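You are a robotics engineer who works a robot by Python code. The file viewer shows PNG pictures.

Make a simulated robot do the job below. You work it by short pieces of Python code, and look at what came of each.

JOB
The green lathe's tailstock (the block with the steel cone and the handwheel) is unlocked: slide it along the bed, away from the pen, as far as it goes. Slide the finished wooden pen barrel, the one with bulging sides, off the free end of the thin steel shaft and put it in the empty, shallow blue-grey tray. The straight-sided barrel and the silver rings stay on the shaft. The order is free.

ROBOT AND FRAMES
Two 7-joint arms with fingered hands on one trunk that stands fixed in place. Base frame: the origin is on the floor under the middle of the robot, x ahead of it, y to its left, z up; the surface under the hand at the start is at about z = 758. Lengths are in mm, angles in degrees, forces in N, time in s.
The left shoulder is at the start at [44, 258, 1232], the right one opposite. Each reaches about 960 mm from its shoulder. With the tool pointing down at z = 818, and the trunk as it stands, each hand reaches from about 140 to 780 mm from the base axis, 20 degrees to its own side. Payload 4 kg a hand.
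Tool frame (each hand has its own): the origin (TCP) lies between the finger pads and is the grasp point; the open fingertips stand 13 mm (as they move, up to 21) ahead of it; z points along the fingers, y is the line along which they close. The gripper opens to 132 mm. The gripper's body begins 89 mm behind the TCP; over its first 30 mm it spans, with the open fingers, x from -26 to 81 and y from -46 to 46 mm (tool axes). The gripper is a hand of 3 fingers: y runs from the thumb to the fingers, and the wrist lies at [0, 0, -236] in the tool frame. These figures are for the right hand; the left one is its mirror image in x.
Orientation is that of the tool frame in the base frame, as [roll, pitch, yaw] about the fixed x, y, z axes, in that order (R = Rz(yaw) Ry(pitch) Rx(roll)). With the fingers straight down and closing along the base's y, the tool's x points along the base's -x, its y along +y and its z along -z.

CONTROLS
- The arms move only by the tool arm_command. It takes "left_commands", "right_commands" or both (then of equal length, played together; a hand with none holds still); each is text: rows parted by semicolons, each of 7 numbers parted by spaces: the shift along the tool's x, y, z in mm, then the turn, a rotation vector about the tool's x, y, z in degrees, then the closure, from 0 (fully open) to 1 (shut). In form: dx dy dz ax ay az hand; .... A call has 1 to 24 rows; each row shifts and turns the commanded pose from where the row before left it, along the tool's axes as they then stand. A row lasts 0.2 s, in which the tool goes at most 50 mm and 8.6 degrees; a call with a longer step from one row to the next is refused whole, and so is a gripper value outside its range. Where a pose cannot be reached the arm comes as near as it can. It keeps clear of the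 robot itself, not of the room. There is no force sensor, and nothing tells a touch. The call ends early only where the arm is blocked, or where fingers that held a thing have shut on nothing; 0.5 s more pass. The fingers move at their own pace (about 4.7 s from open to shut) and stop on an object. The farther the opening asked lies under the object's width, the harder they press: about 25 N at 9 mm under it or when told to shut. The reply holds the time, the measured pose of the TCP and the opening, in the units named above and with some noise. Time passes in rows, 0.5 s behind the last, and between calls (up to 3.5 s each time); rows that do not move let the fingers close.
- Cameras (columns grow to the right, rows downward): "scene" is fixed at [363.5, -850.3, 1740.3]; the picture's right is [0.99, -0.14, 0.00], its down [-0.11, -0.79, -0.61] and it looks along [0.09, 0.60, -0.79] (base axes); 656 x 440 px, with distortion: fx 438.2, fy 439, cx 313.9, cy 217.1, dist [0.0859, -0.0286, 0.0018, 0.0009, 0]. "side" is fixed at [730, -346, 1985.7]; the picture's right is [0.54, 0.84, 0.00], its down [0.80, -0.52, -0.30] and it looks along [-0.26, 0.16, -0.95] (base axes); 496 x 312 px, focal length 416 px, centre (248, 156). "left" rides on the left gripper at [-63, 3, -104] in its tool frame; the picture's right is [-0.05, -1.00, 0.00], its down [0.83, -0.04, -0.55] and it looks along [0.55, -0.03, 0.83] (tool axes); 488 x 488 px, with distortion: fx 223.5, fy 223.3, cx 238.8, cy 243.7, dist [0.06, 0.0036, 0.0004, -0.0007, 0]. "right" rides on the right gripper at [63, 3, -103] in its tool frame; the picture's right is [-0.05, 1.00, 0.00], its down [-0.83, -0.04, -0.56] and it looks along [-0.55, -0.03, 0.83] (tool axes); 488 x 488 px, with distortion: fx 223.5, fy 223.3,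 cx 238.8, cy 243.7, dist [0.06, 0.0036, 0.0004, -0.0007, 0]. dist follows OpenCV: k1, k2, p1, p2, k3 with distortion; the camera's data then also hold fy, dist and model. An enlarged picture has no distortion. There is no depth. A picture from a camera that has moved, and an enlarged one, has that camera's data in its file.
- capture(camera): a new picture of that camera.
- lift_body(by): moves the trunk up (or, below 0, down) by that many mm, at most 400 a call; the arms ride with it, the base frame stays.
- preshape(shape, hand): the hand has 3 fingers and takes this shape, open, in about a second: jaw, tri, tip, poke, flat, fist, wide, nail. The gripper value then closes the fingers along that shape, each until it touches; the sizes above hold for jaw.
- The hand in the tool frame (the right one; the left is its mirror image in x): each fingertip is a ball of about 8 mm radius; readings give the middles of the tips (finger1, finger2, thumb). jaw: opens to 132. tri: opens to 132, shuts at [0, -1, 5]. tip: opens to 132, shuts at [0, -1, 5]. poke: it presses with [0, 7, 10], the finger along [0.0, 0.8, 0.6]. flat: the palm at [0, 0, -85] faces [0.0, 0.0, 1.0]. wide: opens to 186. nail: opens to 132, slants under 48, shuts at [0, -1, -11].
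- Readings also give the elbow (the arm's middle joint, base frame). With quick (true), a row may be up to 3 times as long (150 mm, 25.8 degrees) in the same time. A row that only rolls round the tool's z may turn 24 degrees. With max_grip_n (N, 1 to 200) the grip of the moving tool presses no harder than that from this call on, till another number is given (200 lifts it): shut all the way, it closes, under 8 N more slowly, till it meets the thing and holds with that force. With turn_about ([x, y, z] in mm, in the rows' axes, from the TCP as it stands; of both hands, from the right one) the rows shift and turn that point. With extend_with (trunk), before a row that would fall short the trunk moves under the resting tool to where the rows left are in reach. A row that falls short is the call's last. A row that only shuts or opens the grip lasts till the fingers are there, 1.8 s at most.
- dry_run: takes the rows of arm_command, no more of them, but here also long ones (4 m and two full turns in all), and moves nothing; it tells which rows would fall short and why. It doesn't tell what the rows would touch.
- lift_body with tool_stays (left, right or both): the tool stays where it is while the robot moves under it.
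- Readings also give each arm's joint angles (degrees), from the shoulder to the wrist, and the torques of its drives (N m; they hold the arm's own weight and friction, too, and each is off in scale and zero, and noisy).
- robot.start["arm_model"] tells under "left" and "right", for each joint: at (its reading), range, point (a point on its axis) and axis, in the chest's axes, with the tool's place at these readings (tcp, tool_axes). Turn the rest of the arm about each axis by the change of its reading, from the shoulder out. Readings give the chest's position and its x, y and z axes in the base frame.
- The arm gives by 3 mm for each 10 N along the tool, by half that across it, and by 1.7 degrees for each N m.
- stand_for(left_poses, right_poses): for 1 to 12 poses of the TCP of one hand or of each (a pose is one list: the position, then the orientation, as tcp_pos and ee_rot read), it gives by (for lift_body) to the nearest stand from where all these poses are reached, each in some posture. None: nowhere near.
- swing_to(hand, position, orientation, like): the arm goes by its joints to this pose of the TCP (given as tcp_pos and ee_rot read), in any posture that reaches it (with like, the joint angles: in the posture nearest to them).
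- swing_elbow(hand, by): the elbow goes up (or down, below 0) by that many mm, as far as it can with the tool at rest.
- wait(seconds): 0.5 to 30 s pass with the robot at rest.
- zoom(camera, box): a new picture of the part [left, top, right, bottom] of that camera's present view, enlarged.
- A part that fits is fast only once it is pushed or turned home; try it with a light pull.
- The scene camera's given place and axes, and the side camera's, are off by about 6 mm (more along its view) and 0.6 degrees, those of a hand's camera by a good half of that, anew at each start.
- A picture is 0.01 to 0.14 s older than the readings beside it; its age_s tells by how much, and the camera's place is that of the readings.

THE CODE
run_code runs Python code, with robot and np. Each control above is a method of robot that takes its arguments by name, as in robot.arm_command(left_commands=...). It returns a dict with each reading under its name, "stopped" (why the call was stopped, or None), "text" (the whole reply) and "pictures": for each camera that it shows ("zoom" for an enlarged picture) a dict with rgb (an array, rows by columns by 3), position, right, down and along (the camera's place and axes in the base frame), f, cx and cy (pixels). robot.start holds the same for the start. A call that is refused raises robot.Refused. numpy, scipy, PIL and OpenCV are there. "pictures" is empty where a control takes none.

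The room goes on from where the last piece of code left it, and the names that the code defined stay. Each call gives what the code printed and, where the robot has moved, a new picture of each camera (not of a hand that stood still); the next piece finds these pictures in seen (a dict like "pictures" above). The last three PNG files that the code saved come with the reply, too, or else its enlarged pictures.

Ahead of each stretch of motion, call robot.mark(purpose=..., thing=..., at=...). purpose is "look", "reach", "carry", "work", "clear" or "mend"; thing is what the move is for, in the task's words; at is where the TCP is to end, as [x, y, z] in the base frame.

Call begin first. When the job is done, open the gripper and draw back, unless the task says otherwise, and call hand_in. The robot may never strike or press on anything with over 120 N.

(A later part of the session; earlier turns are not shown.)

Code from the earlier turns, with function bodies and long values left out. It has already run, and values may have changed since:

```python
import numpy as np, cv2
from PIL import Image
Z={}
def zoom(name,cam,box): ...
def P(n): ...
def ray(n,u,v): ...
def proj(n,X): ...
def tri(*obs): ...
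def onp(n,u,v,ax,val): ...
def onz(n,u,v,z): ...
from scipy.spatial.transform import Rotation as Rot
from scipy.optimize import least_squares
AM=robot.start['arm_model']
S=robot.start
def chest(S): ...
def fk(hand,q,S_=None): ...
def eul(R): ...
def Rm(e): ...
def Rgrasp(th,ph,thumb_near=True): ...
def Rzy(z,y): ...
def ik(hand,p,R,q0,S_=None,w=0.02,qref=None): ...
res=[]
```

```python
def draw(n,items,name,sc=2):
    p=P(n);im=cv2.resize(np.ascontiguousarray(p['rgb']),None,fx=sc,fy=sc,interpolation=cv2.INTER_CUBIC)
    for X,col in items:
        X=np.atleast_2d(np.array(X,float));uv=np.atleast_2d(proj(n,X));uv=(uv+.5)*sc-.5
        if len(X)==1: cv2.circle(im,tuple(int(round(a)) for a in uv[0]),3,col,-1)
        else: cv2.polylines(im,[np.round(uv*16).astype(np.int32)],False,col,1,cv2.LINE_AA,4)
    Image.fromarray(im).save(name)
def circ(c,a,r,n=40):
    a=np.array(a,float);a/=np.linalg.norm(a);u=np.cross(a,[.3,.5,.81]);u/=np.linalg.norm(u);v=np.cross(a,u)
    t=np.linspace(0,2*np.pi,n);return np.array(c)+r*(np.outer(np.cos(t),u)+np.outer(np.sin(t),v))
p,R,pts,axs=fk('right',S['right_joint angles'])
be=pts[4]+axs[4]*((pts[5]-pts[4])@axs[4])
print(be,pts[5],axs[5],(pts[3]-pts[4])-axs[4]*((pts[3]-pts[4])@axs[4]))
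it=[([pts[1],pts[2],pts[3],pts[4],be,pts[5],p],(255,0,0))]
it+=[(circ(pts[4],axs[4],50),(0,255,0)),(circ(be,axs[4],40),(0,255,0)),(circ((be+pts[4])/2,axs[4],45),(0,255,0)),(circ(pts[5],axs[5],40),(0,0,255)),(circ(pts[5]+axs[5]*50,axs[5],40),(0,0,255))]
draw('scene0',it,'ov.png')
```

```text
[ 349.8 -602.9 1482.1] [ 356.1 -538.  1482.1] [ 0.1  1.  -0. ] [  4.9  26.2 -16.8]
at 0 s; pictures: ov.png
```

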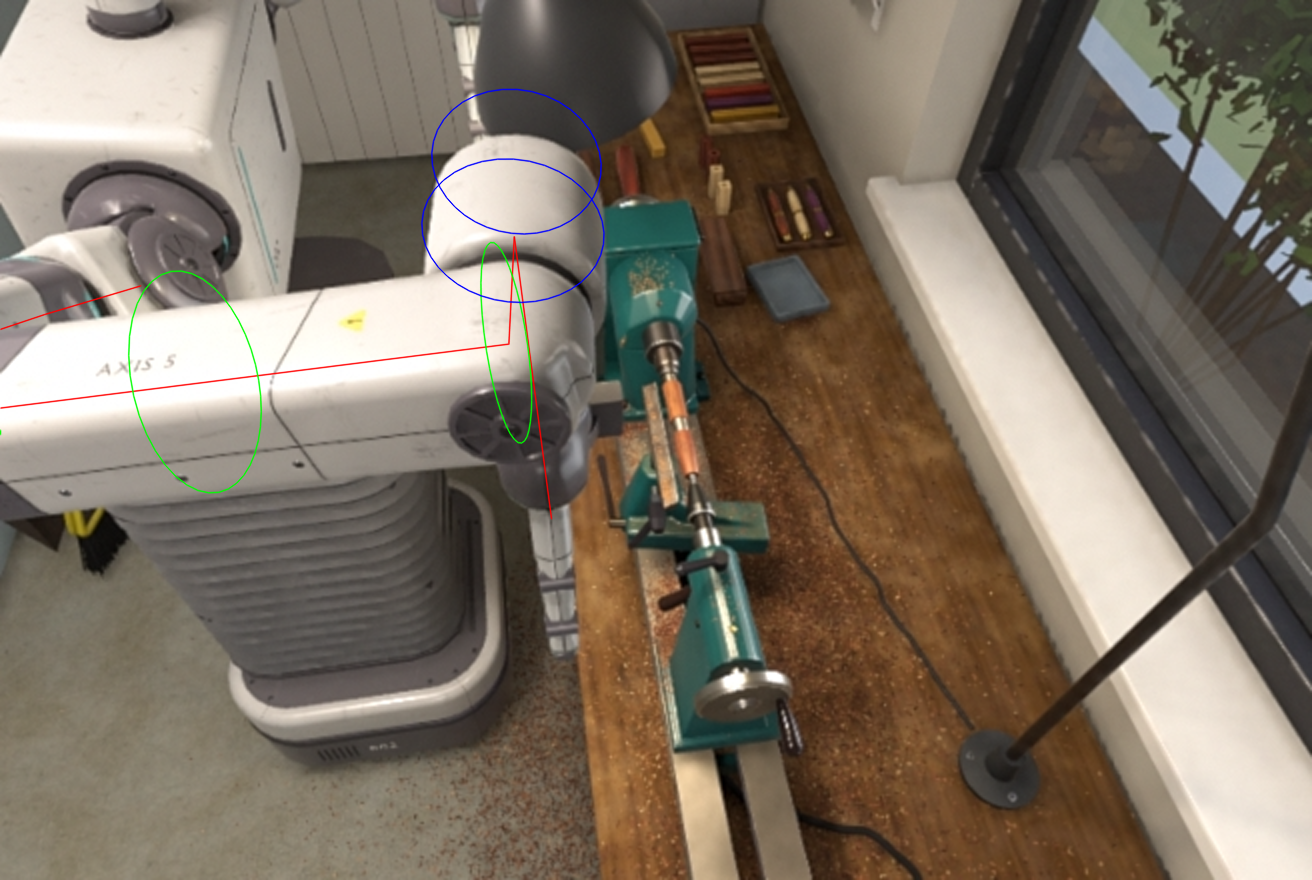

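```python
def trunkS(by):
    sh=np.array([44.5-0.42*by+0.00025*max(0,-by-100)*200*2,0,1232+1.18*by]); t=np.radians(6.06-0.05*by)
    cR=Rot.from_rotvec([0,t,0]).as_matrix()
    cp=sh-cR@np.array([36.8,2.6,0.6])
    return {'chest position':cp,'chest axes':cR.T}
def seg(a,b,r,n=8): return [(a+(b-a)*t,r) for t in np.linspace(0,1,n)]
def spheres(hand,q,S_):
    p,R,pts,axs=fk(hand,q,S_)
    be=pts[4]+axs[4]*((pts[5]-pts[4])@axs[4]); sg=1 if hand=='right' else -1
    return seg(pts[2],pts[3],55)+seg(pts[3],pts[4],55,4)+seg(pts[4],be,45,12)+seg(be,pts[5],48,2)+seg(pts[5],p-R[:,2]*115,42,5)+[(p+R@np.array([sg*65,0,-112]),25)]
def dbox(X,lo,hi): return np.linalg.norm(np.maximum(0,np.maximum(np.array(lo)-X,X-np.array(hi))),axis=-1)
def clear(hand,q,S_):
    sp=spheres(hand,q,S_);X=np.array([s[0] for s in sp]);r=np.array([s[1] for s in sp])
    hs=min((dbox(X,[438,-78,760],[562,8,1063])-r).min(),(dbox(X,[460,-165,760],[537,-70,1047])-r).min(),(dbox(X,[455,8,970],[540,50,1052])-r).min())
    lamp=(np.linalg.norm(X-[402,-347,1454],axis=1)-r-80).min()
    return hs,lamp
rg=np.array(AM['left']['range'])
def marg(q): return np.minimum(q-rg[:,0],rg[:,1]-q).min()
for by in (-60,-100,-140):
  St=trunkS(by)
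  for th,ph in ((25,45),(25,50),(30,50),(35,50),(25,55),(35,55)):
    R=Rgrasp(th,ph)
    for q0 in ([100,-10,-80,60,-30,45,-20],[100,-10,-80,60,150,-45,160]):
        out=[]
        for y in (-328,-404):
            q,e=ik('left',np.array([497,y,1010.]),R,q0,St)
            out.append((q.round(),round(e,1),np.round(clear('left',q,St)[0])))
        print(by,th,ph,out)
```

```text
-60 25 45 [(array([  93.,   -9.,  -89.,   51.,  -52.,   61., -121.]), np.float64(0.0), np.float64(11.0)), (array([ 101.,  -23., -108.,   36.,  -25.,   57., -130.]), np.float64(9.4), np.float64(26.0))]
-60 25 45 [(array([100.,  -7., -85.,  71., 122., -55.,  79.]), np.float64(0.0), np.float64(40.0)), (array([ 98., -23., -81.,  50., 118., -59.,  75.]), np.float64(3.1), np.float64(51.0))]
-60 25 50 [(array([  90.,   -6.,  -86.,   56.,  -54.,   56., -121.]), np.float64(0.0), np.float64(-6.0)), (array([  92.,  -23.,  -90.,   35.,  -46.,   58., -127.]), np.float64(0.0), np.float64(-3.0))]
-60 25 50 [(array([ 98.,  -4., -85.,  76., 120., -49.,  80.]), np.float64(0.0), np.float64(28.0)), (array([ 98., -20., -84.,  55., 122., -52.,  74.]), np.float64(0.0), np.float64(48.0))]
-60 30 50 [(array([  89.,   -7.,  -86.,   53.,  -51.,   59., -121.]), np.float64(0.0), np.float64(-14.0)), (array([  99.,  -23., -109.,   35.,  -18.,   56., -133.]), np.float64(1.6), np.float64(6.0))]
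-60 30 50 [(array([ 96.,  -5., -83.,  72., 123., -52.,  79.]), np.float64(0.0), np.float64(26.0)), (array([ 97., -21., -82.,  50., 125., -56.,  74.]), np.float64(0.0), np.float64(43.0))]
-60 35 50 [(array([  88.,   -9.,  -85.,   50.,  -48.,   61., -121.]), np.float64(0.0), np.float64(-23.0)), (array([  98.,  -23., -111.,   35.,  -13.,   57., -132.]), np.float64(6.5), np.float64(-2.0))]
-60 35 50 [(array([ 94.,  -6., -81.,  68., 126., -56.,  79.]), np.float64(0.0), np.float64(24.0)), (array([ 94., -23., -78.,  46., 124., -60.,  74.]), np.float64(1.3), np.float64(33.0))]
-60 25 55 [(array([  87.,   -4.,  -84.,   60.,  -55.,   51., -121.]), np.float64(0.0), np.float64(-23.0)), (array([  89.,  -19.,  -87.,   41.,  -49.,   52., -127.]), np.float64(0.0), np.float64(-19.0))]
-60 25 55 [(array([ 95.,  -1., -85.,  80., 119., -43.,  80.]), np.float64(0.0), np.float64(16.0)), (array([ 96., -16., -84.,  61., 120., -45.,  76.]), np.float64(0.0), np.float64(36.0))]
-60 35 55 [(array([  85.,   -6.,  -83.,   55.,  -50.,   56., -120.]), np.float64(0.0), np.float64(-39.0)), (array([  87.,  -22.,  -87.,   34.,  -43.,   58., -126.]), np.float64(0.0), np.float64(-32.0))]
-60 35 55 [(array([ 92.,  -3., -81.,  74., 124., -49.,  80.]), np.float64(0.0), np.float64(10.0)), (array([ 93., -19., -80.,  53., 126., -52.,  75.]), np.float64(0.0), np.float64(24.0))]
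-100 25 45 [(array([  99.,   -8.,  -86.,   55.,  -53.,   62., -116.]), np.float64(0.0), np.float64(3.0)), (array([ 109.,  -23., -107.,   38.,  -23.,   58., -127.]), np.float64(3.4), np.float64(22.0))]
-100 25 45 [(array([105.,  -6., -83.,  74., 122., -56.,  84.]), np.float64(0.0), np.float64(40.0)), (array([106., -22., -82.,  53., 124., -59.,  78.]), np.float64(0.0), np.float64(42.0))]
-100 25 50 [(array([  96.,   -5.,  -84.,   60.,  -54.,   57., -115.]), np.float64(0.0), np.float64(-12.0)), (array([  98.,  -21.,  -88.,   40.,  -48.,   58., -121.]), np.float64(0.0), np.float64(-17.0))]
-100 25 50 [(array([103.,  -3., -83.,  79., 120., -50.,  85.]), np.float64(0.0), np.float64(28.0)), (array([104., -18., -83.,  60., 122., -52.,  80.]), np.float64(0.0), np.float64(33.0))]
-100 30 50 [(array([  95.,   -6.,  -84.,   58.,  -52.,   59., -115.]), np.float64(0.0), np.float64(-21.0)), (array([  97.,  -22.,  -87.,   37.,  -45.,   61., -121.]), np.float64(0.0), np.float64(-25.0))]
-100 30 50 [(array([101.,  -4., -81.,  76., 123., -53.,  85.]), np.float64(0.0), np.float64(26.0)), (array([103., -19., -80.,  56., 124., -55.,  80.]), np.float64(0.0), np.float64(26.0))]
-100 35 50 [(array([  93.,   -7.,  -83.,   55.,  -49.,   61., -115.]), np.float64(0.0), np.float64(-31.0)), (array([ 100.,  -23.,  -97.,   35.,  -29.,   61., -123.]), np.float64(0.1), np.float64(-18.0))]
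-100 35 50 [(array([100.,  -5., -79.,  73., 125., -56.,  85.]), np.float64(0.0), np.float64(24.0)), (array([101., -21., -78.,  52., 127., -59.,  79.]), np.float64(0.0), np.float64(20.0))]
-100 25 55 [(array([  93.,   -3.,  -83.,   65.,  -56.,   52., -115.]), np.float64(0.0), np.float64(-29.0)), (array([  95.,  -17.,  -85.,   47.,  -51.,   52., -120.]), np.float64(0.0), np.float64(-27.0))]
-100 25 55 [(array([101.,   0., -83.,  84., 118., -44.,  86.]), np.float64(0.0), np.float64(16.0)), (array([102., -14., -83.,  66., 120., -45.,  82.]), np.float64(0.0), np.float64(23.0))]
-100 35 55 [(array([  90.,   -5.,  -81.,   60.,  -51.,   56., -114.]), np.float64(0.0), np.float64(-45.0)), (array([  93.,  -20.,  -84.,   41.,  -45.,   57., -119.]), np.float64(0.0), np.float64(-41.0))]
-100 35 55 [(array([ 98.,  -2., -80.,  79., 124., -49.,  86.]), np.float64(0.0), np.float64(10.0)), (array([ 99., -16., -79.,  60., 125., -51.,  82.]), np.float64(0.0), np.float64(9.0))]
-140 25 45 [(array([ 105.,   -8.,  -84.,   59.,  -53.,   63., -111.]), np.float64(0.0), np.float64(-5.0)), (array([ 109.,  -23.,  -92.,   38.,  -41.,   63., -118.]), np.float64(0.0), np.float64(-10.0))]
-140 25 45 [(array([111.,  -5., -80.,  78., 122., -57.,  89.]), np.float64(0.0), np.float64(40.0)), (array([112., -20., -80.,  57., 124., -60.,  84.]), np.float64(0.0), np.float64(26.0))]
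-140 25 50 [(array([ 102.,   -5.,  -82.,   64.,  -55.,   58., -110.]), np.float64(0.0), np.float64(-20.0)), (array([ 104.,  -19.,  -85.,   45.,  -50.,   58., -115.]), np.float64(0.0), np.float64(-29.0))]
-140 25 50 [(array([109.,  -2., -81.,  83., 120., -51.,  90.]), np.float64(0.0), np.float64(28.0)), (array([110., -16., -80.,  65., 122., -52.,  86.]), np.float64(0.0), np.float64(18.0))]
-140 30 50 [(array([ 100.,   -6.,  -81.,   62.,  -53.,   60., -109.]), np.float64(0.0), np.float64(-29.0)), (array([ 103.,  -21.,  -85.,   42.,  -47.,   61., -115.]), np.float64(0.0), np.float64(-38.0))]
-140 30 50 [(array([107.,  -3., -79.,  80., 123., -53.,  90.]), np.float64(0.0), np.float64(26.0)), (array([109., -17., -79.,  61., 124., -55.,  86.]), np.float64(0.0), np.float64(10.0))]
-140 35 50 [(array([  99.,   -7.,  -81.,   59.,  -50.,   62., -108.]), np.float64(0.0), np.float64(-39.0)), (array([ 102.,  -22.,  -84.,   39.,  -44.,   63., -114.]), np.float64(0.0), np.float64(-46.0))]
-140 35 50 [(array([105.,  -3., -77.,  77., 125., -56.,  91.]), np.float64(0.0), np.float64(23.0)), (array([107., -19., -77.,  58., 126., -58.,  86.]), np.float64(0.0), np.float64(3.0))]
-140 25 55 [(array([  99.,   -2.,  -81.,   68.,  -57.,   52., -109.]), np.float64(0.0), np.float64(-35.0)), (array([ 101.,  -16.,  -83.,   51.,  -52.,   52., -114.]), np.float64(0.0), np.float64(-40.0))]
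-140 25 55 [(array([107.,   1., -81.,  88., 118., -44.,  92.]), np.float64(0.0), np.float64(16.0)), (array([108., -13., -81.,  71., 119., -45.,  88.]), np.float64(0.0), np.float64(11.0))]
-140 35 55 [(array([  96.,   -4.,  -79.,   64.,  -52.,   56., -107.]), np.float64(0.0), np.float64(-44.0)), (array([  99.,  -18.,  -82.,   46.,  -47.,   56., -113.]), np.float64(0.0), np.float64(-55.0))]
-140 35 55 [(array([104.,  -0., -78.,  83., 123., -49.,  92.]), np.float64(0.0), np.float64(10.0)), (array([105., -15., -78.,  65., 124., -50.,  88.]), np.float64(0.0), np.float64(-4.0))]
at 0 s; pictures: none, as the robot has not moved
```

```python
for by in (0,-100,-200):
  St=trunkS(by)
  for th,ph in ((30,0),(40,0),(30,-20),(40,-20),(40,-30)):
    R=Rgrasp(th,ph)
    for q0 in ([60,80,-40,90,-40,100,0],[90,20,-20,90,-10,100,-60]):
        out=[]
        for y in (-331,-410):
            q,e=ik('right',np.array([497,y,1010.]),R,q0,St)
            out.append((q.round().astype(int).tolist(),float(round(e,1)),np.round(clear('right',q,St)).tolist()))
        print(by,th,ph,out)
```

```text
0 30 0 [([92, 51, -89, 73, -79, 115, -155], 0.0, [94.0, 144.0]), ([97, 56, -95, 69, -81, 115, -166], 0.0, [165.0, 157.0])]
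0 30 0 [([92, 51, -89, 73, -79, 115, -155], 0.0, [94.0, 144.0]), ([97, 56, -95, 69, -81, 115, -166], 0.0, [165.0, 157.0])]
0 40 0 [([103, 44, -113, 64, -65, 115, -161], 0.0, [92.0, 110.0]), ([108, 48, -121, 60, -66, 115, -172], 1.3, [164.0, 117.0])]
0 40 0 [([103, 44, -113, 64, -65, 115, -161], 0.0, [92.0, 110.0]), ([108, 48, -121, 60, -66, 115, -172], 1.3, [164.0, 117.0])]
0 30 -20 [([73, 55, -63, 71, -76, 115, -155], 0.0, [138.0, 204.0]), ([82, 60, -77, 63, -73, 115, -167], 0.0, [210.0, 212.0])]
0 30 -20 [([73, 55, -63, 71, -76, 115, -155], 0.0, [138.0, 204.0]), ([82, 60, -77, 63, -73, 115, -167], 0.0, [210.0, 212.0])]
0 40 -20 [([88, 52, -91, 62, -61, 115, -157], 0.0, [136.0, 179.0]), ([100, 53, -112, 55, -55, 115, -171], 0.1, [209.0, 165.0])]
0 40 -20 [([88, 52, -91, 62, -61, 115, -157], 0.0, [136.0, 179.0]), ([100, 53, -112, 55, -55, 115, -171], 0.0, [209.0, 165.0])]
0 40 -30 [([77, 54, -75, 62, -61, 115, -155], 0.0, [157.0, 216.0]), ([94, 56, -104, 53, -51, 115, -170], 0.1, [231.0, 191.0])]
0 40 -30 [([77, 54, -75, 62, -61, 115, -155], 0.0, [157.0, 216.0]), ([94, 56, -104, 53, -51, 115, -170], 0.0, [231.0, 191.0])]
-100 30 0 [([128, 54, -117, 83, -61, 115, -153], 0.0, [94.0, 151.0]), ([138, 57, -131, 79, -62, 115, -165], 0.0, [165.0, 160.0])]
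-100 30 0 [([128, 54, -117, 83, -61, 115, -153], 0.0, [94.0, 151.0]), ([138, 57, -131, 79, -62, 115, -165], 0.0, [165.0, 160.0])]
-100 40 0 [([136, 45, -138, 77, -48, 115, -160], 0.1, [92.0, 116.0]), ([142, 48, -147, 73, -51, 115, -171], 8.6, [161.0, 129.0])]
-100 40 0 [([136, 44, -138, 77, -48, 115, -160], 0.0, [92.0, 116.0]), ([142, 48, -147, 73, -51, 115, -171], 8.6, [161.0, 129.0])]
-100 30 -20 [([105, 63, -88, 81, -57, 115, -148], 0.0, [138.0, 204.0]), ([126, 66, -117, 74, -54, 115, -163], 0.1, [210.0, 226.0])]
-100 30 -20 [([105, 63, -88, 81, -57, 115, -148], 0.0, [138.0, 204.0]), ([126, 66, -117, 74, -54, 115, -163], 0.0, [210.0, 226.0])]
-100 40 -20 [([122, 58, -117, 76, -45, 115, -152], 0.1, [136.0, 201.0]), ([139, 55, -147, 69, -39, 115, -170], 0.5, [209.0, 177.0])]
-100 40 -20 [([122, 58, -117, 76, -45, 115, -152], 0.0, [136.0, 201.0]), ([139, 55, -147, 69, -39, 115, -170], 0.5, [209.0, 177.0])]
-100 40 -30 [([106, 63, -96, 76, -45, 115, -147], 0.1, [157.0, 250.0]), ([134, 61, -140, 68, -35, 115, -166], 0.1, [231.0, 216.0])]
-100 40 -30 [([106, 63, -96, 76, -45, 115, -147], 0.0, [157.0, 250.0]), ([134, 61, -140, 68, -35, 115, -166], 0.1, [231.0, 215.0])]
-200 30 0 [([167, 48, -147, 89, -42, 115, -157], 5.4, [90.0, 142.0]), ([168, 56, -147, 87, -52, 115, -162], 43.3, [143.0, 187.0])]
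-200 30 0 [([167, 48, -147, 89, -42, 115, -157], 5.4, [90.0, 142.0]), ([168, 56, -147, 87, -52, 115, -162], 43.3, [143.0, 187.0])]
-200 40 0 [([163, 46, -147, 89, -39, 115, -155], 40.0, [70.0, 152.0]), ([163, 53, -147, 87, -49, 115, -161], 77.8, [126.0, 191.0])]
-200 40 0 [([163, 46, -147, 89, -39, 115, -155], 40.0, [70.0, 152.0]), ([163, 53, -147, 87, -49, 115, -161], 77.8, [126.0, 191.0])]
-200 30 -20 [([156, 63, -132, 87, -38, 115, -148], 0.1, [138.0, 204.0]), ([167, 64, -147, 83, -41, 115, -159], 27.9, [194.0, 225.0])]
-200 30 -20 [([156, 63, -132, 87, -38, 115, -148], 0.1, [138.0, 204.0]), ([167, 64, -147, 83, -41, 115, -159], 27.9, [194.0, 225.0])]
-200 40 -20 [([162, 55, -147, 86, -29, 115, -151], 12.6, [129.0, 209.0]), ([162, 62, -147, 84, -37, 115, -155], 58.1, [178.0, 248.0])]
-200 40 -20 [([162, 55, -147, 86, -29, 115, -151], 12.6, [129.0, 209.0]), ([162, 62, -147, 84, -37, 115, -155], 58.1, [178.0, 248.0])]
-200 40 -30 [([157, 62, -140, 85, -26, 115, -147], 0.1, [157.0, 251.0]), ([162, 67, -147, 82, -31, 115, -153], 43.3, [207.0, 271.0])]
-200 40 -30 [([157, 62, -140, 85, -26, 115, -147], 0.1, [157.0, 251.0]), ([162, 67, -147, 82, -31, 115, -153], 43.3, [207.0, 271.0])]
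at 0 s; pictures: none, as the robot has not moved
```

```python
from scipy.spatial.transform import Slerp
CMD={h:[np.array(S[h+'_tcp_pos'],float),Rm([180,0,180]),0.0] for h in('left','right')}
LOG=[]
def ease(n,acc=0.3):
    t=(np.arange(n*20)+.5)/(n*20); v=np.minimum(1,np.minimum(t,1-t)/acc); s=np.cumsum(v)/v.sum(); return s[19::20]
def bez(pts,t):
    pts=[np.array(p,float) for p in pts]
    while len(pts)>1: pts=[a+(b-a)*t for a,b in zip(pts[:-1],pts[1:])]
    return pts[0]
def path(start,p1,R1=None,c1=None,n=10,via=(),acc=0.3,rot=(0,1),grip=(0,1)):
    p0,R0,c0=start; R1=R0 if R1 is None else R1; c1=c0 if c1 is None else c1
    sl=Slerp([0,1],Rot.from_matrix([R0,R1]))
    T=np.linspace(0,1,200);B=np.array([bez([p0,*via,p1],t) for t in T]);L=np.r_[0,np.cumsum(np.linalg.norm(np.diff(B,axis=0),axis=1))]
    out=[]
    for s in ease(n,acc):
        t=np.interp(s*L[-1],L,T) if L[-1]>1e-6 else s
        fr=np.clip((s-rot[0])/(rot[1]-rot[0]),0,1);fg=np.clip((s-grip[0])/(grip[1]-grip[0]),0,1)
        out.append([bez([p0,*via,p1],t),sl(fr).as_matrix(),c0+(c1-c0)*fg])
    return out
def rows(start,poses):
    p,R,c=start;o=[]
    for p1,R1,c1 in poses:
        d=R.T@(p1-p);a=Rot.from_matrix(R.T@R1).as_rotvec(degrees=True)
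        o.append(' '.join('%.3f'%v for v in (*d,*a,c1)));p,R=p1,R1
    return '; '.join(o)
def dry(**kw):
    return robot.dry_run(**{h+'_commands':rows(CMD[h],ps) for h,ps in kw.items()})['text']
def report(r,hands):
    print('t',r['time'],'stopped',r['stopped'])
    for h in hands:
        e=np.array(r[h+'_tcp_pos'])-CMD[h][0]; a=Rot.from_matrix(Rm(r[h+'_ee_rot'])@CMD[h][1].T).as_rotvec(degrees=True)
        print(h,r[h+'_tcp_pos'],r[h+'_ee_rot'],'err',e,a,'gap',r[h+'_finger_gap'],r[h+'_fingertips'])
        print('  q',r[h+'_joint angles'],'tau',r[h+'_joint torques'],'elbow',r[h+'_elbow'],'chest',r['chest position'])
def go(opts={},**kw):
    global S
    r=robot.arm_command(**{h+'_commands':rows(CMD[h],ps) for h,ps in kw.items()},**opts)
    for h,ps in kw.items(): CMD[h]=list(ps[-1])
    S=r;LOG.append(r);report(r,kw.keys())
    if r['stopped']: print(r['text'])
    return r
def sim(hand,ps,every=3):
    q=np.array(S[hand+'_joint angles'])
    for i,(p,R,c) in enumerate(ps):
        q,e=ik(hand,p,R,q,S)
        if i%every==0 or i==len(ps)-1: print(i,p,q.round(),round(e,1),np.round(clear(hand,q,S)))
RT=Rzy([0,0,-1],[-1,0,0])
ps=path(CMD['right'],[497,-530,1100],RT,0.36,n=15,via=[(490,-531,1215)],acc=0.25)
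print(dry(right=ps));sim('right',ps)
print(dry(right=[[np.array([497,-530,1100.]),RT,.36],[np.array([497,-530,1008.]),RT,.36],[np.array([495,-740,1008.]),RT,.36]]))
```

```text
every row is in reach
right fingertips at the last pose, as now bent (base frame): [[421.0, -540.0, 1097.0], [421.0, -516.0, 1097.0], [570.0, -528.0, 1098.0]]
0 [ 362.5 -541.  1242.1] [ 31. 125. -17.  95. -58.  98.  83.] 0.0 [455.  71.]
3 [ 399.  -538.1 1231.3] [ 21. 122.  -9.  91. -59.  97.  69.] 0.0 [440.  64.]
6 [ 448.6 -534.2 1203.1] [  6. 121.   1.  86. -59.  93.  46.] 0.0 [416.  65.]
9 [ 483.3 -531.3 1157.9] [ -6. 120.   7.  83. -60.  88.  22.] 0.0 [388.  82.]
12 [ 496.1 -530.1 1110.2] [-12. 117.   9.  83. -63.  83.   3.] 0.0 [364. 104.]
14 [ 497. -530. 1100.] [-13. 117.  10.  84. -63.  82.  -1.] 0.0 [360. 109.]
every row is in reach
right fingertips at the last pose, as now bent (base frame): [[419.0, -750.0, 1005.0], [419.0, -726.0, 1005.0], [568.0, -738.0, 1006.0]]
at 0 s; pictures: scene, side
```

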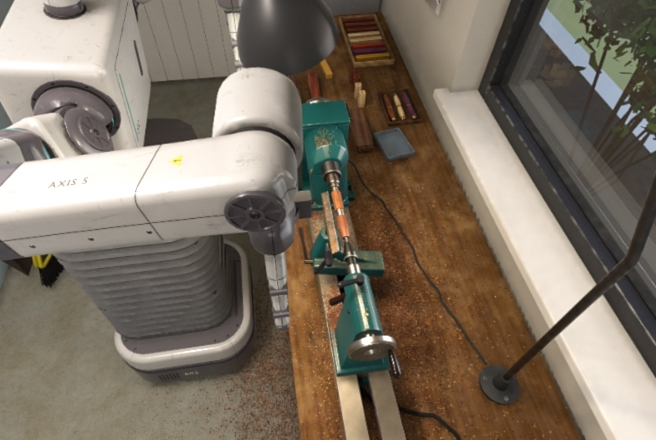

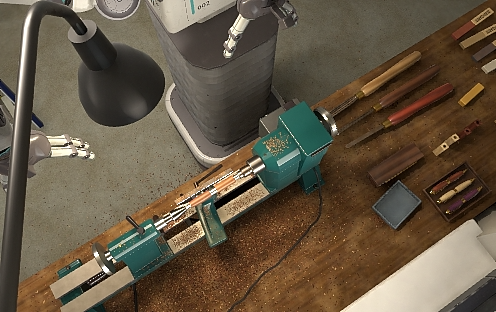

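```python
robot.mark(purpose='reach',thing='tailstock',at=[497,-530,1010])
r=go(right=ps)
Z['ra']=robot.capture(camera='right')['pictures']['right']
print(proj('ra',[497,-331,1010]),proj('ra',[498,-536,1040]))
```

```text
t 4.0 stopped None
right [494.9, -530.0, 1102.4] [179.8, 0.1, -89.9] err [-2.1  0.   2.4] [0.1 0.2 0.1] gap 83.7 [[11.7, 49.5, 5.5], [-12.0, 50.8, 5.6], [0.1, -51.2, 3.9]]
  q [-11.2, 116.2, 9.5, 84.9, -64.2, 83.7, -0.4] tau [13.61, 14.74, 11.18, -2.01, 0.56, 0.18, 0.23] elbow [118.5, -561.9, 1372.2] chest [8.0, -2.2, 1234.8]
[243.9 323.7] [232.4 185.5]
at 4 s; pictures: scene, right, side
```

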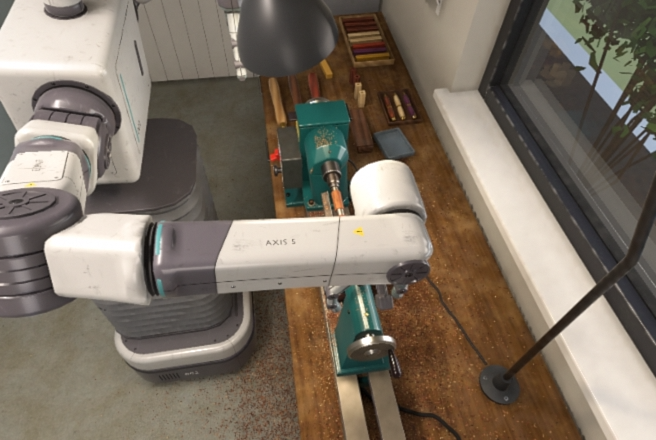

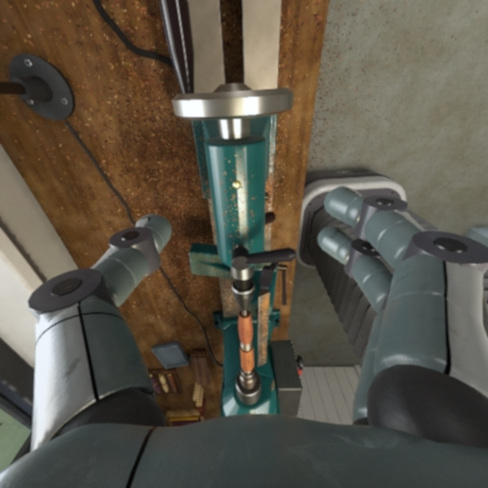

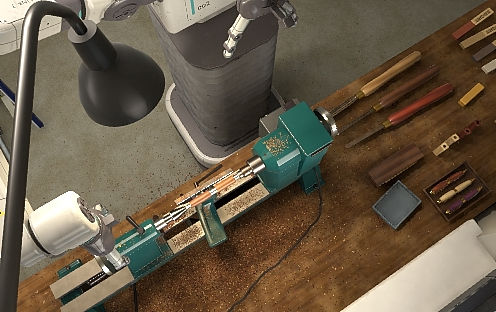

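```python
zoom('ra1','right',[150,90,330,280])
zoom('ra2','right',[205,290,295,380])
zoom('d11','side',[80,215,170,285])
for n in('ra','ra1'):print({a:b for a,b in Z[n].items() if a!='rgb'})
```

```text
{'position': array([ 490.8, -593.2, 1205.3]), 'right': array([-1. ,  0.1,  0. ]), 'down': array([0. , 0.8, 0.6]), 'along': array([ 0. ,  0.6, -0.8]), 'f': 223.5, 'cx': 238.8, 'cy': 243.7, 'fy': 223.3, 'dist': array([ 0.1,  0. ,  0. , -0. ,  0. ]), 'model': 'radial', 'age_s': 0.087}
{'position': array([ 490.8, -593.2, 1205.3]), 'right': array([-1. ,  0.1,  0. ]), 'down': array([0. , 0.8, 0.6]), 'along': array([ 0. ,  0.6, -0.8]), 'f': 586.3, 'cx': 240.7, 'cy': 392.9, 'age_s': 0.087}
at 4 s; pictures: 245_zoom.png, 246_zoom.png, 247_zoom.png
```

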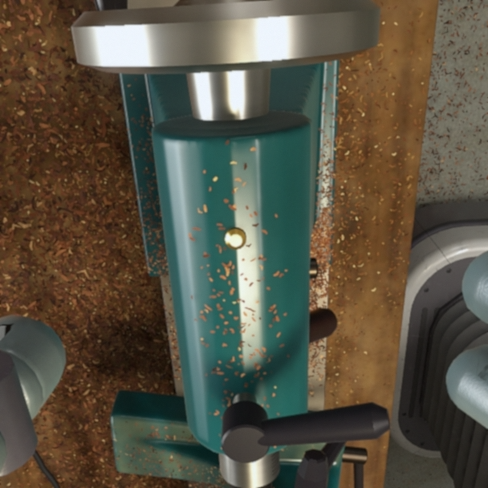

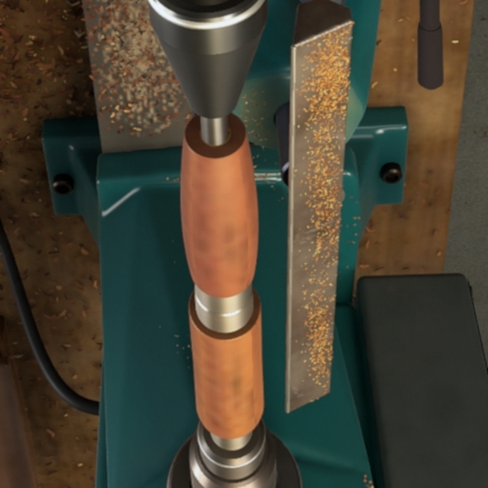

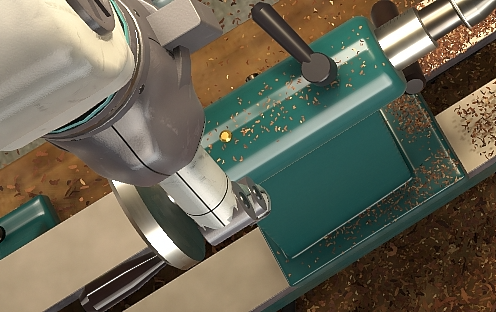

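```python
def camid(n): return 'scene' if n.startswith('s') and not n.startswith('side') else 'side' if n[0] in 'sd' else 'right' if n[0]=='r' else 'left'
OBS={
'brass':[('s2',344,153),('d3',247,134),('r2',185,351),('ra1',235,238),('d11',225,136)],
'bend':[('s8',337,246),('d10',126,244),('ra2',215,136),('r3',349,333)],
'hubtop':[('s2',330,68),('d3',304,94),('r2',325,375),('ra1',244,443)],
'rest1':[('s8',275,358),('d2',68,190),('r3',273,280),('ra2',293,46)],
'rest2':[('s3',246,53),('d2',374,8),('ra2',287,412)],
'rest3':[('s8',212,384),('d2',53,167),('r3',270,231),('ra2',353,21)],
'rest4':[('s3',218,64),('ra2',329,392)],
'bed1':[('d3',60,242),('r1',25,173)],'bed2':[('d3',77,278),('r1',40,228)],'bed3':[('d3',88,302),('r1',51,259)],
'lampbase':[('s6',420,358),('r1',321,462)],
'tray1':[('s4',257,258),('d4',207,136)],'tray2':[('s4',366,233),('d4',273,197)],'tray3':[('s4',438,337),('d4',196,278)],'tray4':[('s4',323,366),('d4',127,214)],
'nipple':[('d9',157,181),('s4',60,339)],
}
KNOWN=[]
CAMS=['scene','side','right','left']; COR={c:np.zeros(6) for c in CAMS}
def cor(n,x=None):
    p=dict(Z[n]);x=COR[camid(n)] if x is None else x
    B=np.column_stack([p['right'],p['down'],p['along']])
    p['position']=np.array(p['position'])+B@x[:3];B=B@Rot.from_rotvec(x[3:],degrees=True).as_matrix()
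    p['right'],p['down'],p['along']=B.T;return p
def BA(verbose=True):
    names=list(OBS);X0=[tri(*OBS[k])[0] for k in names]
    sig=np.array([[4,4,7,.4,.4,.4]]*2+[[2,2,3,.25,.25,.25]]*2).ravel()
    def res1(n,u,v,X,C):
        p=cor(n,C[camid(n)]);d=(X-p['position'])@p['along'];return (proj(p,X)-[u,v])/np.hypot(1.2,0.4*p['f']/d)
    def f(x):
        C={c:x[6*i:6*i+6] for i,c in enumerate(CAMS)};o=[x[:24]/sig]
        for j,k in enumerate(names):
            for n,u,v in OBS[k]: o.append(res1(n,u,v,x[24+3*j:27+3*j],C))
        for n,u,v,X in KNOWN: o.append(res1(n,u,v,np.array(X),C))
        return np.concatenate(o)
    r=least_squares(f,np.r_[np.zeros(24),np.ravel(X0)],loss='soft_l1')
    for i,c in enumerate(CAMS): COR[c]=r.x[6*i:6*i+6]
    PT={k:r.x[24+3*j:27+3*j] for j,k in enumerate(names)}
    sd=np.sqrt(np.diag(np.linalg.inv(r.jac.T@r.jac)))
    if verbose:
        print({c:np.round(v,2).tolist() for c,v in COR.items()},'rms',np.sqrt(np.mean(r.fun[24:]**2)),'max',np.abs(r.fun).max())
        for j,k in enumerate(names): print(k,PT[k],sd[24+3*j:27+3*j])
    return PT
PT=BA()
def tips(h,S_=None):
    S_=S_ or S;return np.array(S_[h+'_tcp_pos'])+np.array(S_[h+'_fingertips'])@Rm(S_[h+'_ee_rot']).T
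zoom('ra3','right',[125,200,185,260]);zoom('ra4','right',[305,175,395,265])
for n in('ra3','ra4'):
    p=cor(n);draw(p,[(circ(t,t-p['position'],8),(255,0,0)) for t in tips('right')],n+'.png',1)
p=cor('ra1');print([onz(p,*a,1012) for a in[(155,135),(310,125),(183,420),(308,410)]])
```

```text
{'scene': [-1.68, -0.35, 1.58, 0.19, 0.2, 0.03], 'side': [-1.26, 1.65, 1.78, 0.01, -0.02, -0.16], 'right': [-3.5, 0.01, -0.83, 0.1, -0.19, -0.15], 'left': [0.0, 0.0, -0.0, -0.0, 0.0, -0.0]} rms 0.2626145786876931 max 1.7491595812515803
brass [ 499.  -537.6 1041.2] [0.8 0.7 3.8]
bend [ 499.2 -359.7 1016.4] [0.9 1.4 3.8]
hubtop [ 499.4 -479.8 1062.4] [0.9 0.9 3.5]
rest1 [ 480.6 -385.7 1013.5] [0.8 1.2 3.8]
rest2 [ 482.8 -231.5 1013.8] [1.2 2.3 4. ]
rest3 [ 466.6 -386.8 1007.6] [0.8 1.2 3.8]
rest4 [ 469.8 -231.  1007.9] [1.2 3.  4.3]
bed1 [ 448.3 -773.1  861.7] [1.7 2.4 6.6]
bed2 [ 487.4 -773.4  862.7] [1.7 2.4 6.5]
bed3 [ 512.5 -774.   860. ] [1.8 2.3 6.5]
lampbase [ 803.1 -603.8  756.4] [5.3 2.1 9.4]
tray1 [713.8 203.9 766.5] [3.2 7.7 9.3]
tray2 [799.2 218.8 767.3] [3.8 8.1 9.7]
tray3 [820.4 102.7 769.4] [3.6 6.7 9. ]
tray4 [733.2  85.1 770. ] [3.  6.3 8.6]
nipple [ 499.2 -151.5 1054.1] [1.5 3.  4.3]
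[array([ 522.4, -561.4, 1012. ]), array([ 474.9, -561.7, 1012. ]), array([ 525.5, -452.8, 1012. ]), array([ 474.3, -455.2, 1012. ])]
at 4 s; pictures: ra3.png, ra4.png
```

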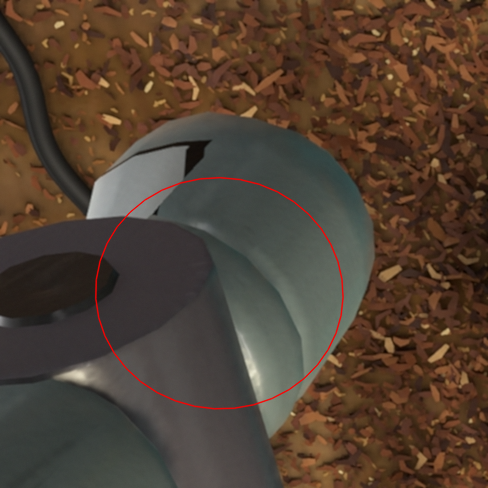

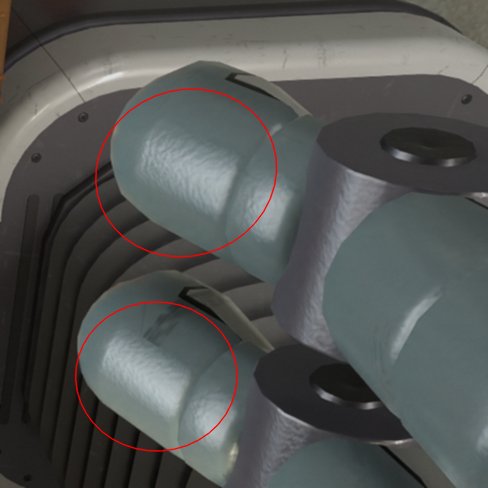

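```python
c=robot.capture(camera='right');print(c['text'][:600], c['pictures']['right']['position'])
ps=path(CMD['right'],[500.5,-531,1010],RT,0.45,n=7,acc=0.35)
ps+=[[ps[-1][0],RT,0.75]]
r=go(right=ps)
Z['rb']=robot.capture(camera='right')['pictures']['right']
```

```text
taken [ 490.8 -593.2 1205.3]
t 7.2 stopped None
right [500.3, -528.5, 1011.8] [179.6, 0.0, -89.9] err [-0.2  2.5  1.8] [-0.   0.4  0.1] gap 38.4 [[12.0, 25.3, 6.0], [-12.4, 24.9, 5.6], [0.2, -28.6, 3.5]]
  q [-20.2, 114.5, 8.4, 86.6, -65.9, 73.2, 0.4] tau [15.42, 15.28, 11.57, -2.02, 0.65, 0.67, 0.2] elbow [135.8, -566.6, 1349.8] chest [9.5, -2.8, 1235.2]
at 7 s; pictures: scene, right, side
```

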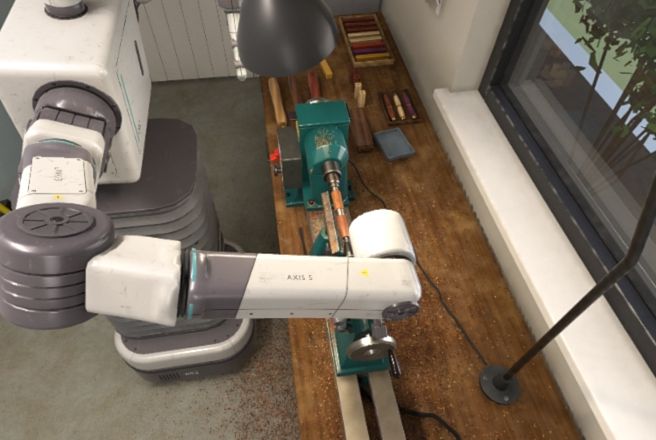

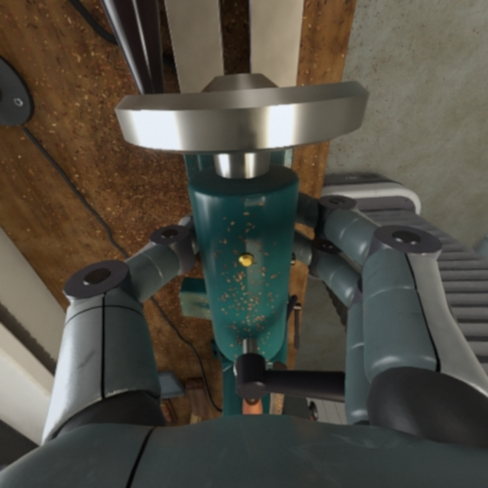

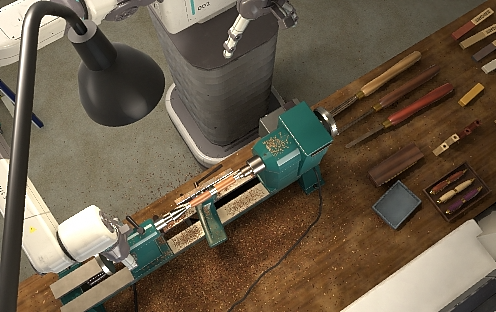

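```python
def brass():
    p=robot.zoom(camera='right',box=[205,200,285,320])['pictures']['zoom']
    im=p['rgb'].astype(int);m=((im[...,0]>110)&(im[...,0]-im[...,2]>70)&(im[...,1]>0.68*im[...,0])).astype(np.uint8)
    m=cv2.morphologyEx(m,cv2.MORPH_CLOSE,np.ones((5,5)));m=cv2.morphologyEx(m,cv2.MORPH_OPEN,np.ones((7,7)))
    n,lab,st,ce=cv2.connectedComponentsWithStats(m);i=1+np.argmax(st[1:,4])
    return ce[i],onz(p,*ce[i],1041),p
b0=brass();print(b0[:2]);Z['rb1']=b0[2];Image.fromarray(b0[2]['rgb']).save('b0.png')
robot.mark(purpose='work',thing='tailstock',at=[500,-725,1010])
ps=path([CMD['right'][0],RT,0.85],[500.5,-661,1010],RT,0.85,n=16,acc=0.3)
r=go(right=ps)
b1=brass();print(b1[:2]);Image.fromarray(b1[2]['rgb']).save('b1.png')
```

```text
(array([247.8, 248.2]), array([ 495.5, -534.6, 1041. ]))
t 10.6 stopped None
right [499.4, -656.4, 1011.1] [179.5, 0.1, -89.8] err [-1.1  4.6  1.1] [0.1 0.5 0.2] gap 37.1 [[12.0, 25.3, 6.0], [-12.4, 24.9, 5.6], [-0.2, -26.9, 4.0]]
  q [-25.4, 111.4, 9.1, 66.9, -63.1, 76.7, -18.8] tau [14.65, 16.76, 9.62, -5.52, -0.85, 0.21, 0.2] elbow [137.8, -571.9, 1327.8] chest [10.7, -2.8, 1234.0]
(array([448.4, 382.3]), array([ 473.5, -642.5, 1041. ]))
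at 11 s; pictures: scene, right, side, b0.png, b1.png
```

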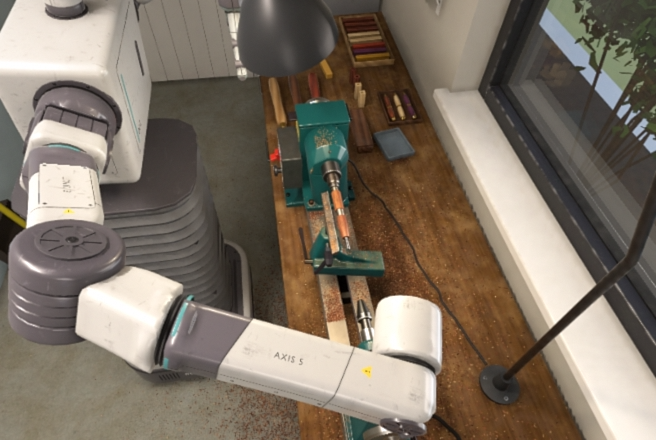

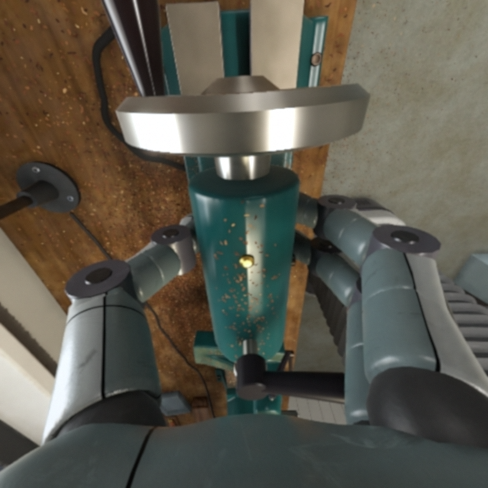

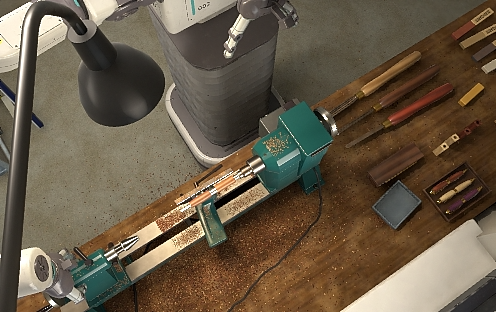

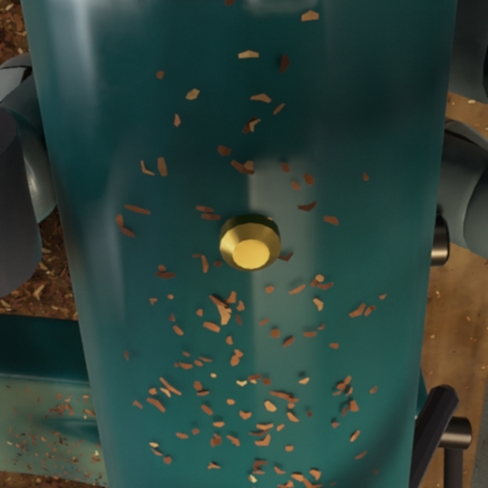

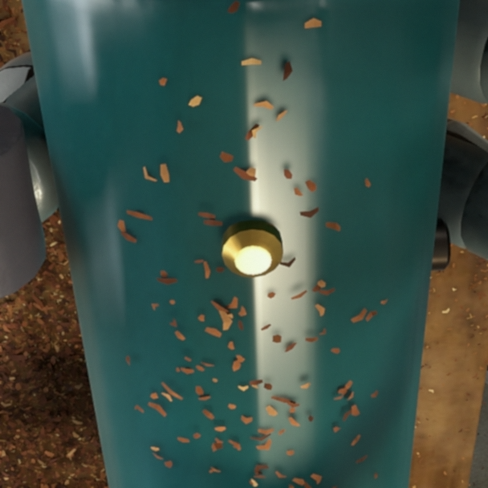

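```python
Z['rc1']=b1[2]; Z['rc']=seen['right']
def brass():
    p=robot.zoom(camera='right',box=[205,200,285,320])['pictures']['zoom']
    im=p['rgb'].astype(int);m=((im[...,0]>90)&(im[...,0]-im[...,2]>45)&(im[...,1]>0.72*im[...,0])).astype(np.uint8)
    m[:,:195]=0;m[:,320:]=0
    m=cv2.morphologyEx(m,cv2.MORPH_CLOSE,np.ones((5,5)))
    from scipy.ndimage import binary_fill_holes
    m=cv2.morphologyEx(binary_fill_holes(m).astype(np.uint8),cv2.MORPH_OPEN,np.ones((11,11)))
    n,lab,st,ce=cv2.connectedComponentsWithStats(m);i=1+np.argmax(st[1:,4])
    return ce[i],onz(p,*ce[i],1041),p
b1=brass();print(b1[:2]);prev=b1[1][1]
for k in range(4):
    ps=path(CMD['right'],CMD['right'][0]+[0,-20,0],n=4,acc=0.3)
    r=go(right=ps);b=brass();print(b[:2],'moved',prev-b[1][1])
    lag=r['right_tcp_pos'][1]-CMD['right'][0][1]
    if r['stopped'] or prev-b[1][1]<16 or lag>8.5: break
    prev=b[1][1]
Image.fromarray(b[2]['rgb']).save('b1.png')
```

```text
(array([250.8, 245.2]), array([ 495.2, -663.3, 1041. ]))
t 11.9 stopped None
right [500.8, -676.2, 1010.5] [179.5, 0.3, -89.9] err [0.3 4.8 0.5] [0.3 0.5 0.1] gap 37.0 [[12.0, 25.3, 6.0], [-12.4, 24.9, 5.6], [-0.2, -26.9, 4.0]]
  q [-27.8, 111.8, 9.7, 63.0, -61.5, 76.9, -22.2] tau [14.75, 16.77, 9.39, -6.04, -0.84, -0.15, 0.17] elbow [142.4, -574.0, 1322.2] chest [10.7, -3.1, 1234.0]
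(array([251.1, 245.5]), array([ 493.9, -682.3, 1041. ])) moved 19.020962755890082
t 13.0 stopped None
right [498.9, -694.7, 1010.7] [179.5, 0.3, -89.9] err [-1.6  6.3  0.7] [0.3 0.5 0.1] gap 37.0 [[12.0, 25.3, 6.0], [-12.4, 24.9, 5.6], [-0.2, -26.9, 4.0]]
  q [-30.3, 112.2, 10.4, 59.0, -59.7, 77.2, -25.6] tau [15.42, 16.95, 9.27, -6.27, -0.73, 0.17, 0.16] elbow [149.0, -572.4, 1318.7] chest [11.0, -3.3, 1233.9]
(array([250.2, 246.9]), array([ 494.3, -701.6, 1041. ])) moved 19.240776751969975
t 14.1 stopped None
right [498.8, -711.1, 1010.1] [179.2, 0.7, -89.7] err [-1.7  9.9  0.1] [0.7 0.8 0.3] gap 36.4 [[12.0, 25.3, 6.0], [-12.4, 24.9, 5.6], [-0.2, -26.9, 4.0]]
  q [-34.4, 113.0, 11.5, 54.1, -56.6, 77.8, -29.6] tau [17.93, 15.28, 7.19, -12.36, -3.28, -1.75, 0.26] elbow [160.5, -569.3, 1318.4] chest [11.0, -0.8, 1234.3]
(array([255.5, 343.4]), array([ 494.9, -706.8, 1041. ])) moved 5.249133864438363
at 14 s; pictures: scene, right, side, b1.png
```

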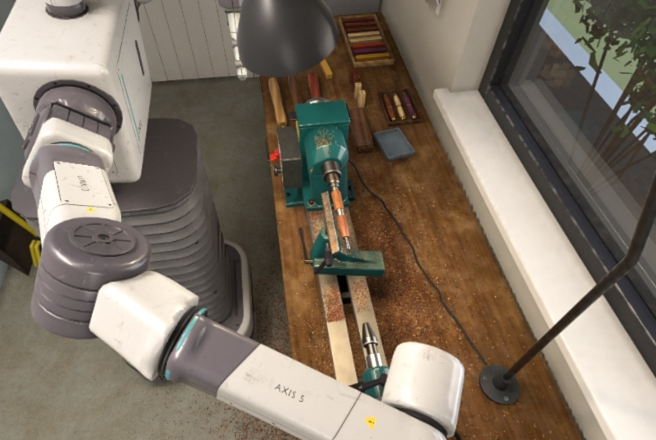

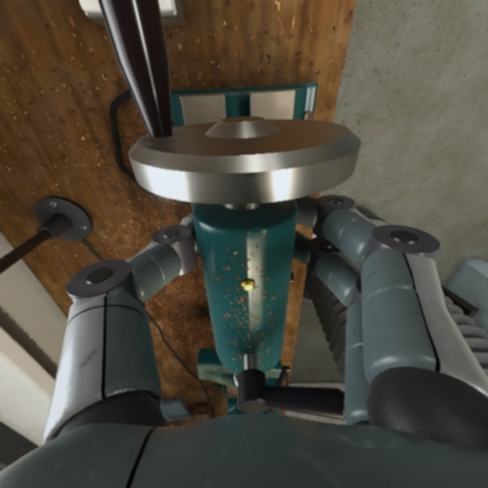

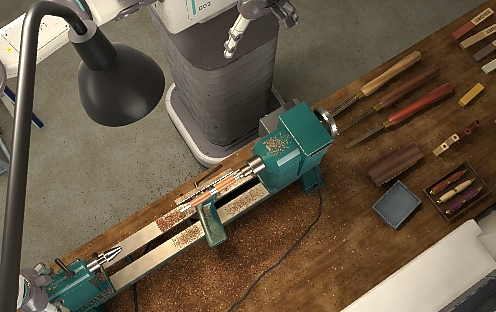

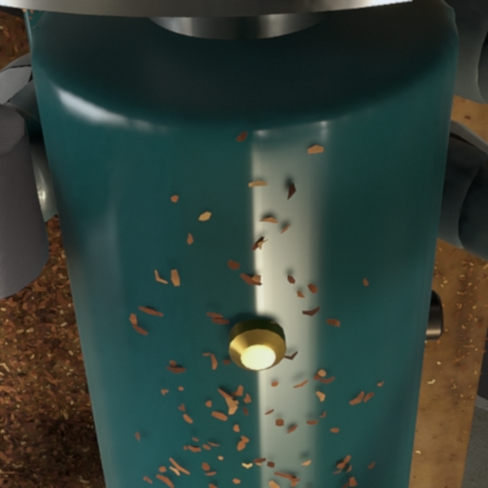

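```python
def rounded(pts,rad):
    pts=[np.array(p,float) for p in pts];out=[pts[0]]
    rad=np.broadcast_to(rad,len(pts)-2)
    for a,b,c,r in zip(pts[:-2],pts[1:-1],pts[2:],rad):
        u=(a-b)/np.linalg.norm(a-b);v=(c-b)/np.linalg.norm(c-b)
        out+=[bez([b+u*r,b,b+v*r],t) for t in np.linspace(0,1,20)]
    return np.array(out+[pts[-1]])
def ppath(start,pts,rad,R1=None,c1=None,n=10,acc=0.25,rot=(0,1),grip=(0,1)):
    p0,R0,c0=start; R1=R0 if R1 is None else R1; c1=c0 if c1 is None else c1
    sl=Slerp([0,1],Rot.from_matrix([R0,R1]));B=rounded([p0,*pts],rad);L=np.r_[0,np.cumsum(np.linalg.norm(np.diff(B,axis=0),axis=1))]
    out=[]
    for s in ease(n,acc):
        fr=np.clip((s-rot[0])/(rot[1]-rot[0]),0,1);fg=np.clip((s-grip[0])/(grip[1]-grip[0]),0,1)
        out.append([np.array([np.interp(s*L[-1],L,B[:,i]) for i in range(3)]),sl(fr).as_matrix(),c0+(c1-c0)*fg])
    return out
for th in (20,25,28,32):
    RB=Rgrasp(th,0,False);G=np.array([499,-333,1016.])-RB[:,2]*4.5
    ps=ppath(CMD['right'],[(500.5,-714,1120),G-RB[:,2]*112,G],[35,45],RB,0.7,n=20,rot=(.2,.85))
    ps.append([G+[0,-90,0],RB,.7])
    print(th,dry(right=ps))
    if th in(25,28): sim('right',ps)
zoom('d12','side',[165,185,225,225]);zoom('s9','scene',[325,210,365,260]);zoom('d13','side',[15,235,135,312])
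```

```text
20 every row is in reach
right fingertips at the last pose, as now bent (base frame): [[474.0, -433.0, 1027.0], [474.0, -409.0, 1027.0], [523.0, -421.0, 1010.0]]
25 every row is in reach
right fingertips at the last pose, as now bent (base frame): [[474.0, -433.0, 1029.0], [474.0, -409.0, 1029.0], [522.0, -421.0, 1008.0]]
0 [ 500.5 -720.8 1013.8] [-36. 113.  12.  52. -56.  77. -31.] 0.0 [423. 207.]
3 [ 500.5 -717.1 1071.3] [-30. 115.  11.  51. -57.  83. -31.] 0.0 [426. 202.]
6 [ 509.8 -639.8 1120.3] [-24. 120.  11.  60. -58.  89. -20.] 0.0 [429. 173.]
9 [ 524.1 -525.5 1120.8] [-29. 129.  15.  68. -52.  92.  -8.] 0.0 [364.  98.]
12 [ 538.4 -411.3 1121.3] [-36. 140.  20.  69. -44.  96.   2.] 0.0 [267.  13.]
15 [ 526.9 -333.  1075.8] [-42. 146.  23.  74. -39.  93.   9.] 0.0 [176. -17.]
18 [ 502.5 -333.  1023.6] [-44. 143.  22.  81. -41.  86.  11.] 0.0 [145.   7.]
20 [ 500.9 -423.  1020.1] [-42. 137.  17.  76. -46.  89.   2.] 0.0 [228.  52.]
28 every row is in reach
right fingertips at the last pose, as now bent (base frame): [[475.0, -433.0, 1030.0], [475.0, -409.0, 1030.0], [521.0, -421.0, 1006.0]]
0 [ 500.5 -720.8 1013.8] [-36. 113.  12.  52. -56.  77. -31.] 0.0 [423. 207.]
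3 [ 500.5 -717.1 1071.4] [-30. 115.  11.  51. -57.  83. -31.] 0.0 [426. 202.]
6 [ 510.9 -639.7 1119.8] [-25. 121.  12.  59. -57.  89. -21.] 0.0 [428. 170.]
9 [ 526.8 -525.5 1119.4] [-31. 130.  15.  66. -51.  93.  -9.] 0.0 [363.  92.]
12 [ 542.8 -411.4 1119.1] [-39. 142.  21.  66. -42.  98.   0.] 0.0 [266.   8.]
15 [ 530.  -333.  1074.3] [-47. 146.  27.  70. -41.  98.   9.] 0.0 [175. -10.]
18 [ 502.9 -333.  1023.4] [-47. 142.  26.  78. -43.  91.  12.] 0.0 [144.  15.]
20 [ 501.1 -423.  1020. ] [-46. 136.  22.  72. -47.  93.   3.] 0.0 [227.  57.]
32 every row is in reach
right fingertips at the last pose, as now bent (base frame): [[476.0, -433.0, 1031.0], [476.0, -409.0, 1031.0], [520.0, -421.0, 1004.0]]
at 14 s; pictures: scene, side, 270_zoom.png, 271_zoom.png, 272_zoom.png
```

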